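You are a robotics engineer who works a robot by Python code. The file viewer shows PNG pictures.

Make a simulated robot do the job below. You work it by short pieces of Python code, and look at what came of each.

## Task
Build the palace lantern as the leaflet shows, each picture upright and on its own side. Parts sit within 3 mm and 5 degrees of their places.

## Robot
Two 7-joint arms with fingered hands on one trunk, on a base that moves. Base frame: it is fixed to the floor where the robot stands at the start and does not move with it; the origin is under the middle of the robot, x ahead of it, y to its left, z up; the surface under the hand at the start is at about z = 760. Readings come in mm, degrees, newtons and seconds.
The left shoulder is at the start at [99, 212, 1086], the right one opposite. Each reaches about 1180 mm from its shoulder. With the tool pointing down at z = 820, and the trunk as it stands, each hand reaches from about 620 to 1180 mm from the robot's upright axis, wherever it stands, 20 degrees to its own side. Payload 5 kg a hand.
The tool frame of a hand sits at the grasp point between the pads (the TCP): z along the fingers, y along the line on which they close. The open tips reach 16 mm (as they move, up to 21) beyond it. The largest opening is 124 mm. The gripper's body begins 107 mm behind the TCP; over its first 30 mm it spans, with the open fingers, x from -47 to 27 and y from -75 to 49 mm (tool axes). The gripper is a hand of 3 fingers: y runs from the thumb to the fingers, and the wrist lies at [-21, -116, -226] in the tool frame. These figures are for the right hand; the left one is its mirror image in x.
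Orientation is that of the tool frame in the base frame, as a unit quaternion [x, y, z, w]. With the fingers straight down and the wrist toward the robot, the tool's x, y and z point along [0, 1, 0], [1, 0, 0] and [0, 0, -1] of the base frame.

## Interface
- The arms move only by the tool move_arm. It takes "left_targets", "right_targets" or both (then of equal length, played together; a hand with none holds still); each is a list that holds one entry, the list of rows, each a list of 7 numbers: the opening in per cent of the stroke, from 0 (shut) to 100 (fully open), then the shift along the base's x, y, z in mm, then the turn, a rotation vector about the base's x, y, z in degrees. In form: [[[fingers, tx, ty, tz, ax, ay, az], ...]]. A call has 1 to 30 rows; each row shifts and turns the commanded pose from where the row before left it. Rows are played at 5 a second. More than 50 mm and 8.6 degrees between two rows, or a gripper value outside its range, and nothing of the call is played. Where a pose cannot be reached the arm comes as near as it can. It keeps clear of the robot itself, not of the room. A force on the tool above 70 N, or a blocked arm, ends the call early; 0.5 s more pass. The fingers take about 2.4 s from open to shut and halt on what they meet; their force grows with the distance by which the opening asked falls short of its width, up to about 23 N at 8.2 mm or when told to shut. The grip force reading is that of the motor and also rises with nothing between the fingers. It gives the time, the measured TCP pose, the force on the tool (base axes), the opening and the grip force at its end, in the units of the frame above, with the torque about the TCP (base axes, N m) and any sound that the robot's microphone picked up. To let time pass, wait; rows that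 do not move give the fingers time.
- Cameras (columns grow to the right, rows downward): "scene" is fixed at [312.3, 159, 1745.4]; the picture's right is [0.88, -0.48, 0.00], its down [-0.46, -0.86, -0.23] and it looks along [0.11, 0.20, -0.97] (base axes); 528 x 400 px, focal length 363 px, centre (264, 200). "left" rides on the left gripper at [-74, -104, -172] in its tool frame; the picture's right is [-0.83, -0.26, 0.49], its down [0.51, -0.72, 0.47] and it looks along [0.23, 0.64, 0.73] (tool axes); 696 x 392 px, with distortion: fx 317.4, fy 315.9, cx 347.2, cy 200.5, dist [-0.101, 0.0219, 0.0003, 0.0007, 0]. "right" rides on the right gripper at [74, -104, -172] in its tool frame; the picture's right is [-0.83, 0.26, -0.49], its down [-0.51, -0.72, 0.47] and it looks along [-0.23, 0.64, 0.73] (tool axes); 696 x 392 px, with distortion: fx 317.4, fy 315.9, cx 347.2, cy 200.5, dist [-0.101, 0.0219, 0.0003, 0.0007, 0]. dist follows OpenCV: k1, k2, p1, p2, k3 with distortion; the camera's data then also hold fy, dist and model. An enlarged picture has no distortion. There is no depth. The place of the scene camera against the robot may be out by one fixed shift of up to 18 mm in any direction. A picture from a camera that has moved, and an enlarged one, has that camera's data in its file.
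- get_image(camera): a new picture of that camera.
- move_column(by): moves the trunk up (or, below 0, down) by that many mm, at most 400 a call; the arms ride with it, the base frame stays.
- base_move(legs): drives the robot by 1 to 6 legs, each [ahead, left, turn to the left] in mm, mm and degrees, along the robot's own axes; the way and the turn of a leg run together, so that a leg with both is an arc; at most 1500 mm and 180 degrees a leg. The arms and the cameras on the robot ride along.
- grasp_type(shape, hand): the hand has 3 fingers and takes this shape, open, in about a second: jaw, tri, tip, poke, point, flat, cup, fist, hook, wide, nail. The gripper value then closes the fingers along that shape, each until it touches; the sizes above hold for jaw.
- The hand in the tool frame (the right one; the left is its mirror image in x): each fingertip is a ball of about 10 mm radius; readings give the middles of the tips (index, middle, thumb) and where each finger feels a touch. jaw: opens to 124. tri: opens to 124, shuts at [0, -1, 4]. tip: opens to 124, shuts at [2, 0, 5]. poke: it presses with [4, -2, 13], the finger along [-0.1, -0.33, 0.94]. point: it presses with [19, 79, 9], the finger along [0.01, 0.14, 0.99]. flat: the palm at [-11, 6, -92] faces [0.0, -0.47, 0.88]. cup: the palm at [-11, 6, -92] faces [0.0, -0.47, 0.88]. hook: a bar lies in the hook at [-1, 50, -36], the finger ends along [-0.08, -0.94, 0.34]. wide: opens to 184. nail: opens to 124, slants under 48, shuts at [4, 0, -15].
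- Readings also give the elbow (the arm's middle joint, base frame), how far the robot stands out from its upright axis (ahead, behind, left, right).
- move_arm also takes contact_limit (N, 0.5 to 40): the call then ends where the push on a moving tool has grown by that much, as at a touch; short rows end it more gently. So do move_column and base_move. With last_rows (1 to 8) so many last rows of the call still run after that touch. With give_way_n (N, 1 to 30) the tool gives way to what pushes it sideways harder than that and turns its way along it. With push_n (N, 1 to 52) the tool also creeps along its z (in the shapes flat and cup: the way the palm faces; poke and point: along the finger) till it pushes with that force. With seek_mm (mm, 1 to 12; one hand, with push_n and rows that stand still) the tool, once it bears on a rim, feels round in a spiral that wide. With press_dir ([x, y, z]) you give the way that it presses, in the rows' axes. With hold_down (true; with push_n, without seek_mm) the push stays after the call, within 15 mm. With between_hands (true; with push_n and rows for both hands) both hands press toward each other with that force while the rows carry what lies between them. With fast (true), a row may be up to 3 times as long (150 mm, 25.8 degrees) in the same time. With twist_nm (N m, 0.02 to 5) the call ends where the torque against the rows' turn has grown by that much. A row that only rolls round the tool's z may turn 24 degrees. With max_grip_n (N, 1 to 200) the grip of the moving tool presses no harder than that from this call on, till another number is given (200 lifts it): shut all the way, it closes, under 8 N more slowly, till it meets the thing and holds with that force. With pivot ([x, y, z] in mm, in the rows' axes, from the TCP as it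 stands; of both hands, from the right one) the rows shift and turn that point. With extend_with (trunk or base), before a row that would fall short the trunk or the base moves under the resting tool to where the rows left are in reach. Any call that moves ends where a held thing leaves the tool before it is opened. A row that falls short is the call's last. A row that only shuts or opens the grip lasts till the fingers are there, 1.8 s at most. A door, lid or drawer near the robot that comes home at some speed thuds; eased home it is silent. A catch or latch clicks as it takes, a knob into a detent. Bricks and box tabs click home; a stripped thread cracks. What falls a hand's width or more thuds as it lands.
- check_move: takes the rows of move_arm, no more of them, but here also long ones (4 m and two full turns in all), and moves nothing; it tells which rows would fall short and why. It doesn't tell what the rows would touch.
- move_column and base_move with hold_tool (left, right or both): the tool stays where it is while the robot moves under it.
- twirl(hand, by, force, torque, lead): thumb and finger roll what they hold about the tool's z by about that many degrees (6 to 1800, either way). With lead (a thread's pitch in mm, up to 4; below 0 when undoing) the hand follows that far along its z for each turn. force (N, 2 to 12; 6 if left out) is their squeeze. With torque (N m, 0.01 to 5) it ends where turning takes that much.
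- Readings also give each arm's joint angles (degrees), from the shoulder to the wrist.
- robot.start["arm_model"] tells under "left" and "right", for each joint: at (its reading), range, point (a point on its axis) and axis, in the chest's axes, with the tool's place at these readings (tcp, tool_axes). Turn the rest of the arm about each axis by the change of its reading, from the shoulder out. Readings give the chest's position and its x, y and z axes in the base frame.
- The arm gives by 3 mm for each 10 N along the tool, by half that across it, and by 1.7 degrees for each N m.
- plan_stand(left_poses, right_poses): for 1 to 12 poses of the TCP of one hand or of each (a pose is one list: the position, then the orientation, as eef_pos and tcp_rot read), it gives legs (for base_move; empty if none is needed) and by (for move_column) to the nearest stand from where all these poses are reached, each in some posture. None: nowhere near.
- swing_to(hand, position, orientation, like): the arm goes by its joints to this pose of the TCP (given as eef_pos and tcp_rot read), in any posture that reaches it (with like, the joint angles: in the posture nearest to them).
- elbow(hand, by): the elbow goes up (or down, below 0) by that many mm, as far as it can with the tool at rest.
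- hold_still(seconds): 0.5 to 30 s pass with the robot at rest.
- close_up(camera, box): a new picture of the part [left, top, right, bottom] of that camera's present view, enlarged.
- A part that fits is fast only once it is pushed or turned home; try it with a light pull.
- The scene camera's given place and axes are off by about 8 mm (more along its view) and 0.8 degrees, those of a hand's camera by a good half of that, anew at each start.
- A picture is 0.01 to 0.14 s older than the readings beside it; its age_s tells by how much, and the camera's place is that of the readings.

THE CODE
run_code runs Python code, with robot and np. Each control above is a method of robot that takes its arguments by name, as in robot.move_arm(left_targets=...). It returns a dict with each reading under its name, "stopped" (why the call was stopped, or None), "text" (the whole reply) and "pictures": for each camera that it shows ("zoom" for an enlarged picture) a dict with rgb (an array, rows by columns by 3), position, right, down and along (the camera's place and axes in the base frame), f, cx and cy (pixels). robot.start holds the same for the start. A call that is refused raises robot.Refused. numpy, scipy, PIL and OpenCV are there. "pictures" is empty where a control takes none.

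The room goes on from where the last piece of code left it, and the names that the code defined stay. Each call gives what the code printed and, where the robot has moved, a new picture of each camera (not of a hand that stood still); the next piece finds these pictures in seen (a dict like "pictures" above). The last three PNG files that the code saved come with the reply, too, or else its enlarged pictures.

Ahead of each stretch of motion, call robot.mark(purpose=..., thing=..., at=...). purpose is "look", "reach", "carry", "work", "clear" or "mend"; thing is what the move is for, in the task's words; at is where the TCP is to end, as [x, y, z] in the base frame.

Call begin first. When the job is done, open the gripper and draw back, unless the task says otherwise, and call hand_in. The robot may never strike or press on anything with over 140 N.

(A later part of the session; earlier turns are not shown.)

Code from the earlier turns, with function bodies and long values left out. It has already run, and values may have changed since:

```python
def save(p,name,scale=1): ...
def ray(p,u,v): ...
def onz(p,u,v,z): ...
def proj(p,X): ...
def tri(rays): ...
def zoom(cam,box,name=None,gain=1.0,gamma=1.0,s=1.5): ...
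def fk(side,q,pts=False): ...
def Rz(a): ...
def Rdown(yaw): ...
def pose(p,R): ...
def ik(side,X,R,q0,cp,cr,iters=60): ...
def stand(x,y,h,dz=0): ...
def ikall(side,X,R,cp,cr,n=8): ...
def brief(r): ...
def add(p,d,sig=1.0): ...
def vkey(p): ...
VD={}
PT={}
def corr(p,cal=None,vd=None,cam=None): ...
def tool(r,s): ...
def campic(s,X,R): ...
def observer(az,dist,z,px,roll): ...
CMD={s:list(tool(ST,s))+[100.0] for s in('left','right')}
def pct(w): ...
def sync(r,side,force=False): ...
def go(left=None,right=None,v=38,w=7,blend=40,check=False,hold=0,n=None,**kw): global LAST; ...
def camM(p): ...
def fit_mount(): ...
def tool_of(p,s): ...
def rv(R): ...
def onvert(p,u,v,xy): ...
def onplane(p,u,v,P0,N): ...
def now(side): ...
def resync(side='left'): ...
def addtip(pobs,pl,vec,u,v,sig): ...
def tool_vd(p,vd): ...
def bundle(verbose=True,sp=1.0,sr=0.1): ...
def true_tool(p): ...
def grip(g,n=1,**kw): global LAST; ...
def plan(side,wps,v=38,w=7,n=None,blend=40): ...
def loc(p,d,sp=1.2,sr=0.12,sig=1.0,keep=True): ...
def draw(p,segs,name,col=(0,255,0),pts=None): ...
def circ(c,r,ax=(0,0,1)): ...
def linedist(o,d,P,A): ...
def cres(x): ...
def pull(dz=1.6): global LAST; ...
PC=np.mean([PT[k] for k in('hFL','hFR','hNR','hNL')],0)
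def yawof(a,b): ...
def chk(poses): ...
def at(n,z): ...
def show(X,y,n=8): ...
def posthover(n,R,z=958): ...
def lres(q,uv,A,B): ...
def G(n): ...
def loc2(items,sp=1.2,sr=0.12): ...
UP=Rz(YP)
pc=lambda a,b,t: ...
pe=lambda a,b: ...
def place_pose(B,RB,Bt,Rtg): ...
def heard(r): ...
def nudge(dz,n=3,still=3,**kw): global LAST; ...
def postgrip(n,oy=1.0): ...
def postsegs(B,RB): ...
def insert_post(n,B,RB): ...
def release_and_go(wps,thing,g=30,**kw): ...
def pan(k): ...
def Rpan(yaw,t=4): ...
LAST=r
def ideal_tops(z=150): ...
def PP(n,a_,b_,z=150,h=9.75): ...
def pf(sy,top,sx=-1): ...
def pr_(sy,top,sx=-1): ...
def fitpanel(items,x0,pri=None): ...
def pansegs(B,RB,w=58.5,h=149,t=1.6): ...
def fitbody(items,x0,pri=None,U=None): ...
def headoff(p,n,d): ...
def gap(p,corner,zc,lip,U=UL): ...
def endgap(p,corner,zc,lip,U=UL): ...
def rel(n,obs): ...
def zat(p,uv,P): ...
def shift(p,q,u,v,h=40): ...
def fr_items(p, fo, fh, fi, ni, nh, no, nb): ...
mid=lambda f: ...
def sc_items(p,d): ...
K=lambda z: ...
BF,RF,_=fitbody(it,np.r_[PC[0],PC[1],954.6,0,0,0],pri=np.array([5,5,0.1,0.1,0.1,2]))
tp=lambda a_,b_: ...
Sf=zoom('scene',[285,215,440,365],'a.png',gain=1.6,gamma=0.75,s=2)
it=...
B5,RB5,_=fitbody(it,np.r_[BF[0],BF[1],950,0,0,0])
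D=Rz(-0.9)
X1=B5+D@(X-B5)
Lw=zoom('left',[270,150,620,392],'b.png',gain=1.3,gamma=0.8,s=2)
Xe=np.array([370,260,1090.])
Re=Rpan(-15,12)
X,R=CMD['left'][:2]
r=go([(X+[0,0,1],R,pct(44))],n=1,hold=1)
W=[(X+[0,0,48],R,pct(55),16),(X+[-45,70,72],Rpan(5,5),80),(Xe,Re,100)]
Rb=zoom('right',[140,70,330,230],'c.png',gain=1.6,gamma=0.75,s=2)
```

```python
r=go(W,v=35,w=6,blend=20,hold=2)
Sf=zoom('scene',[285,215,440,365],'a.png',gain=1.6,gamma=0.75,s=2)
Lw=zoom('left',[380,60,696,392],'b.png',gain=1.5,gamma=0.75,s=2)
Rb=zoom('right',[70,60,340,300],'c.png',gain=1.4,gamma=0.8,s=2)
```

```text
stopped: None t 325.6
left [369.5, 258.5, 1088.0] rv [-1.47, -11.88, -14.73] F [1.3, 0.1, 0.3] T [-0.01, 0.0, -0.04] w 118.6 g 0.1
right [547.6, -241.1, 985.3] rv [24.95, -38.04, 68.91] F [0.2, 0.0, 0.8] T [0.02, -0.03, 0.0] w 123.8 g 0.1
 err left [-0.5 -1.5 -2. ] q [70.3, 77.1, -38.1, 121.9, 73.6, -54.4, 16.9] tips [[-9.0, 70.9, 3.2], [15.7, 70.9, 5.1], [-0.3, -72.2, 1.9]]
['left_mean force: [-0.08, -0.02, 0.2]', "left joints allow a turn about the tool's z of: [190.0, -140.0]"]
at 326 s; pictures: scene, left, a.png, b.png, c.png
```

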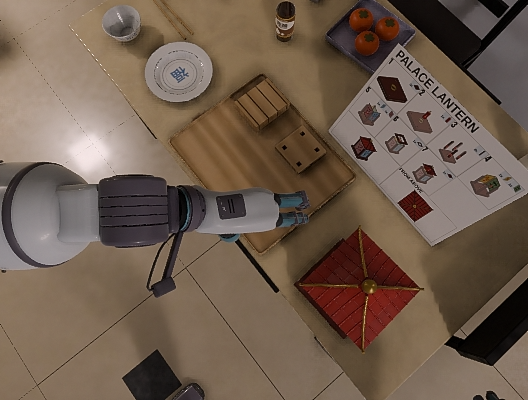

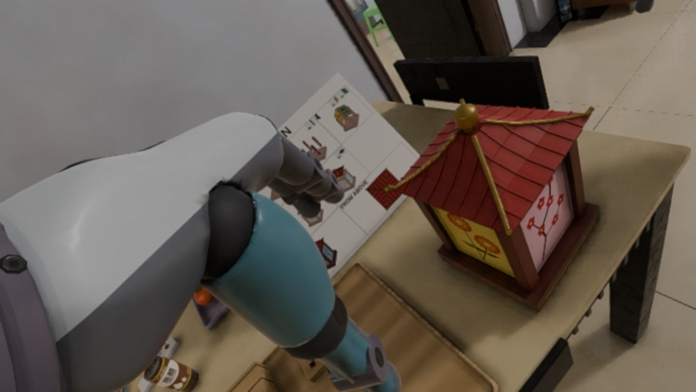

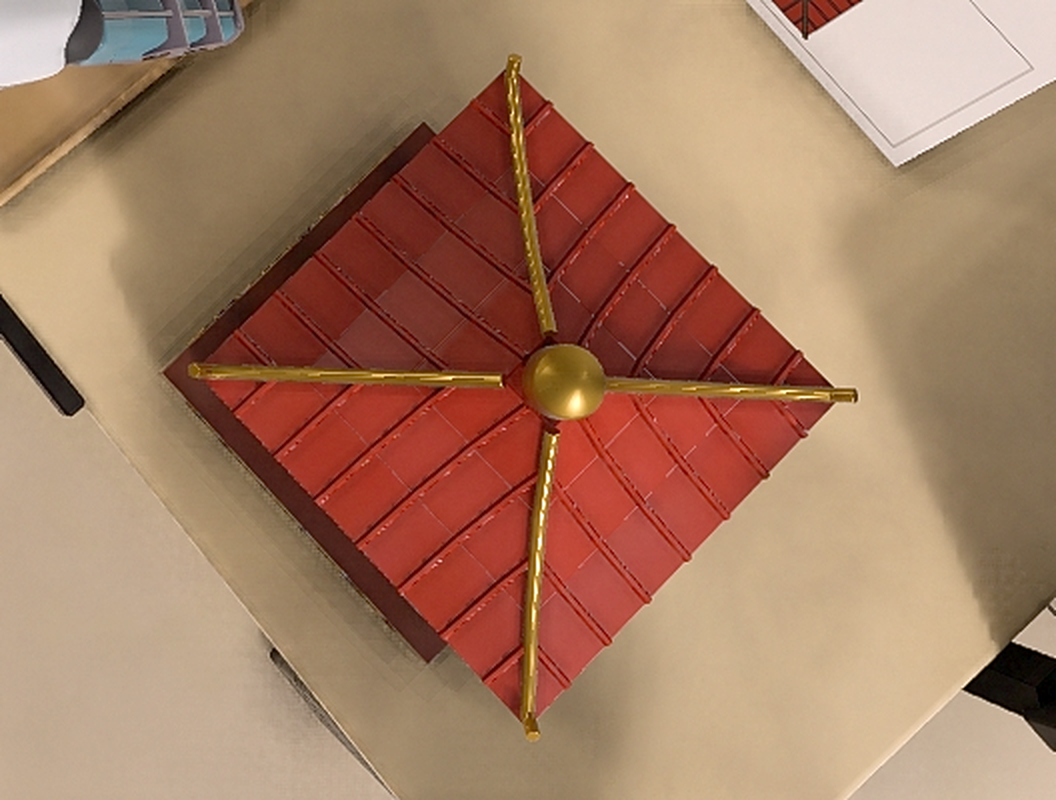

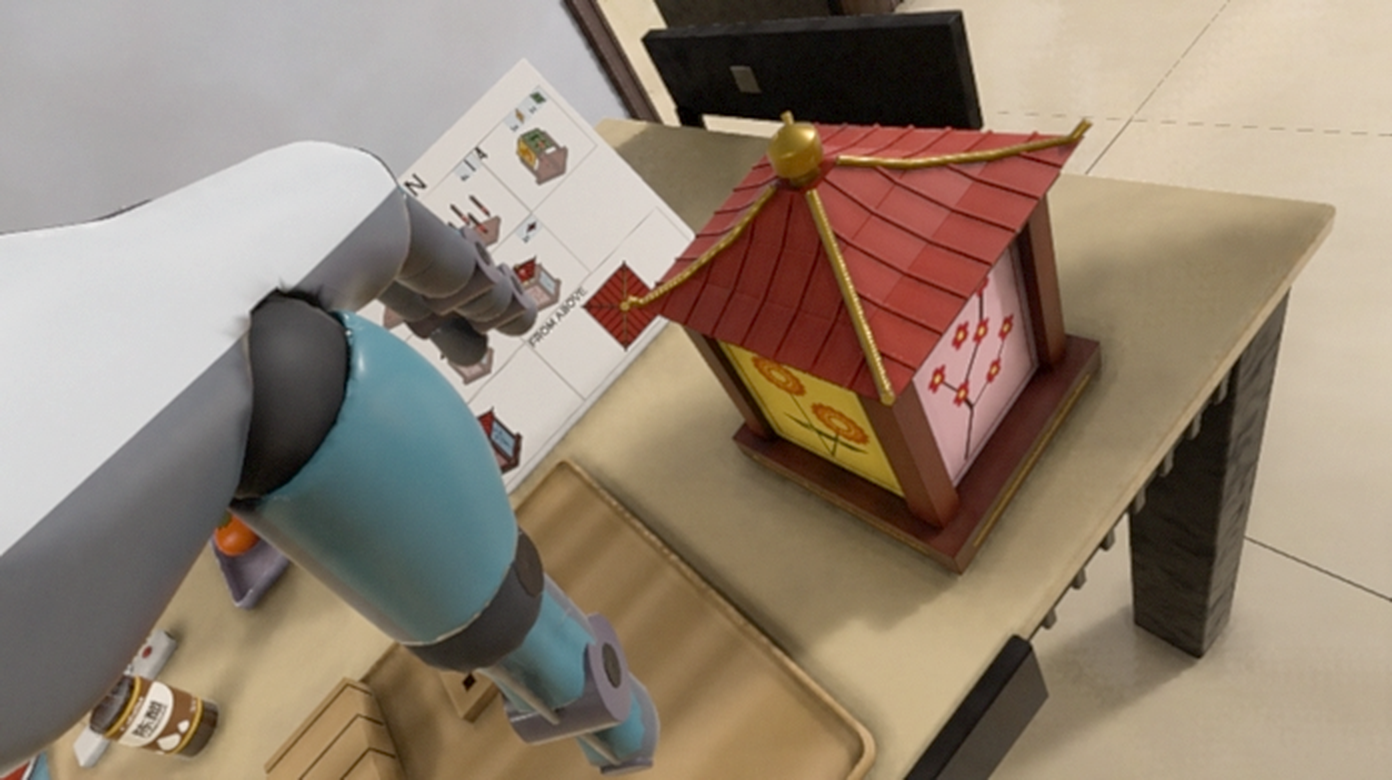

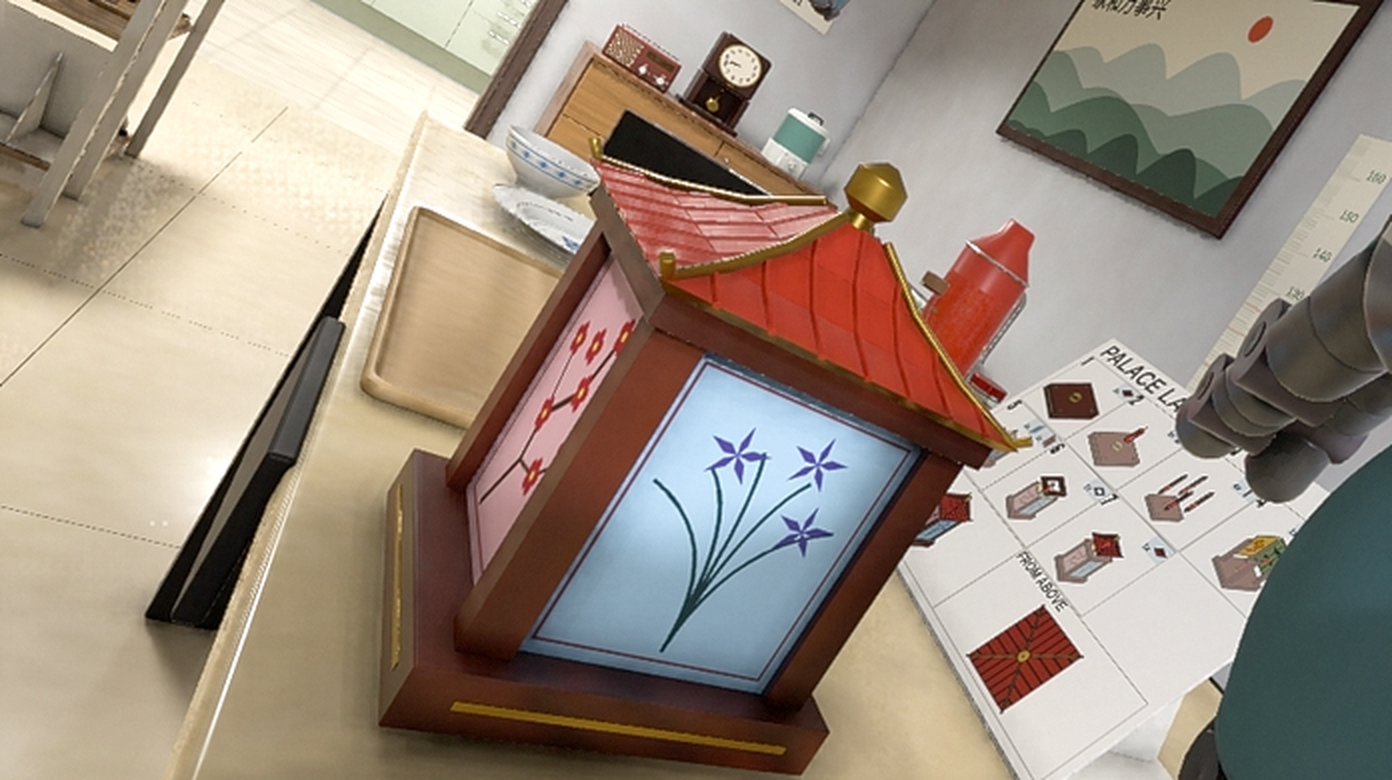

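```python
it=[(Sf,tp(1,1),(514,58)),(Sf,tp(1,-1),(855,396)),(Sf,tp(-1,1),(194,371)),(Sf,tp(-1,-1),(532,735)),(Rb,tp(-1,1),(594,141)),(Rb,tp(-1,-1),(667,256)),(Rb,tp(1,-1),(1030,441))]
VD[vkey(Rb)]=np.array([1.82,-2.3,-1.3,-0.03,-0.01,-0.01])
B6,RB6,_=fitbody(it,np.r_[BF[0],BF[1],948,0,0,0])
print('roof vs base centre',(UP.T@(B6-PC))[:2].round(1))
print('plate NL corner',(onz(corr(Sf),163,372,PT['cNL'][2])-PT['cNL']).round(1))
z1=zoom('scene',[345,95,445,195],'a.png',gain=1.2,gamma=0.9,s=2)
z2=zoom('scene',[455,160,520,215],'b.png',gain=1.2,gamma=0.9,s=1.5)
```

```text
fit [494.57, 69.43, 948.87, -0.27, 0.1, 0.36] 
 sd [0.2, 0.22, 0.34, 0.21, 0.21, 0.09] 
 res [-0.4, 0.9, -2.0, 0.7, -1.5, -0.2, -1.3, 1.1, 2.4, 0.5, 2.5, 1.3, 2.0, -0.3]
roof vs base centre [-0.6 -1. ]
plate NL corner [ 0.1 -0.7  0. ]
at 326 s; pictures: a.png, b.png
```

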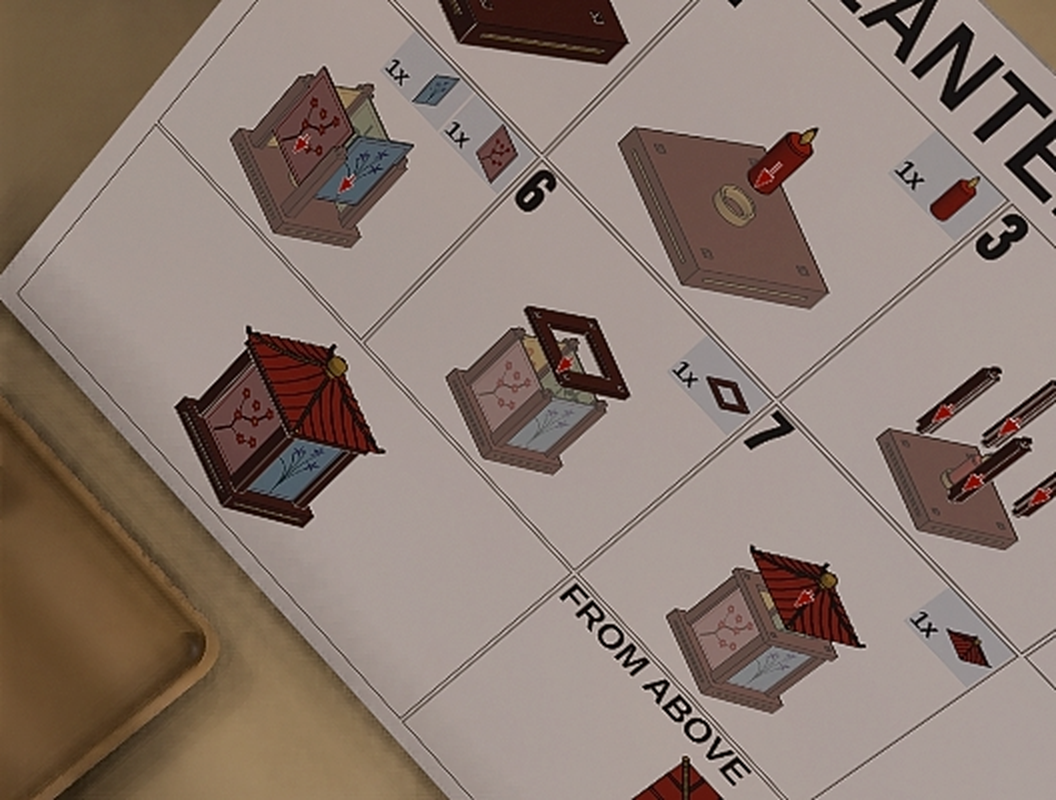

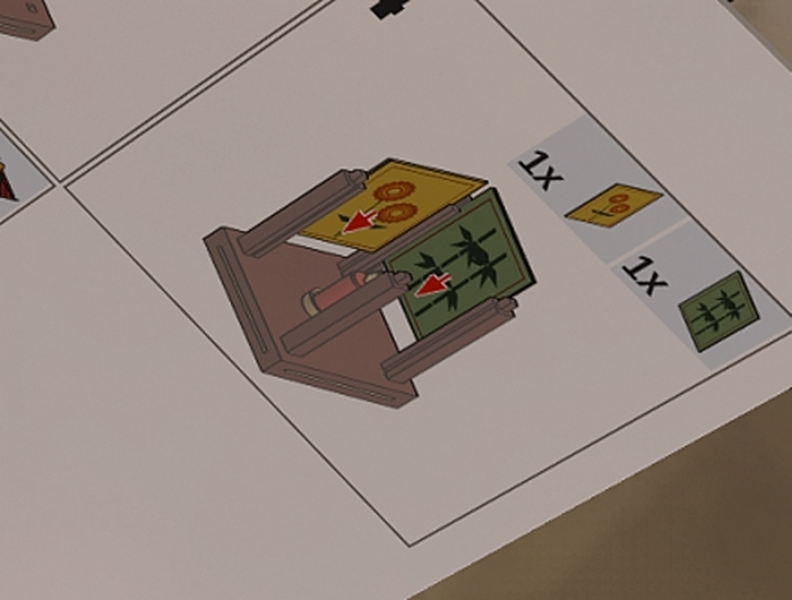

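Request:
hand_in()

```text
Handed in.
```

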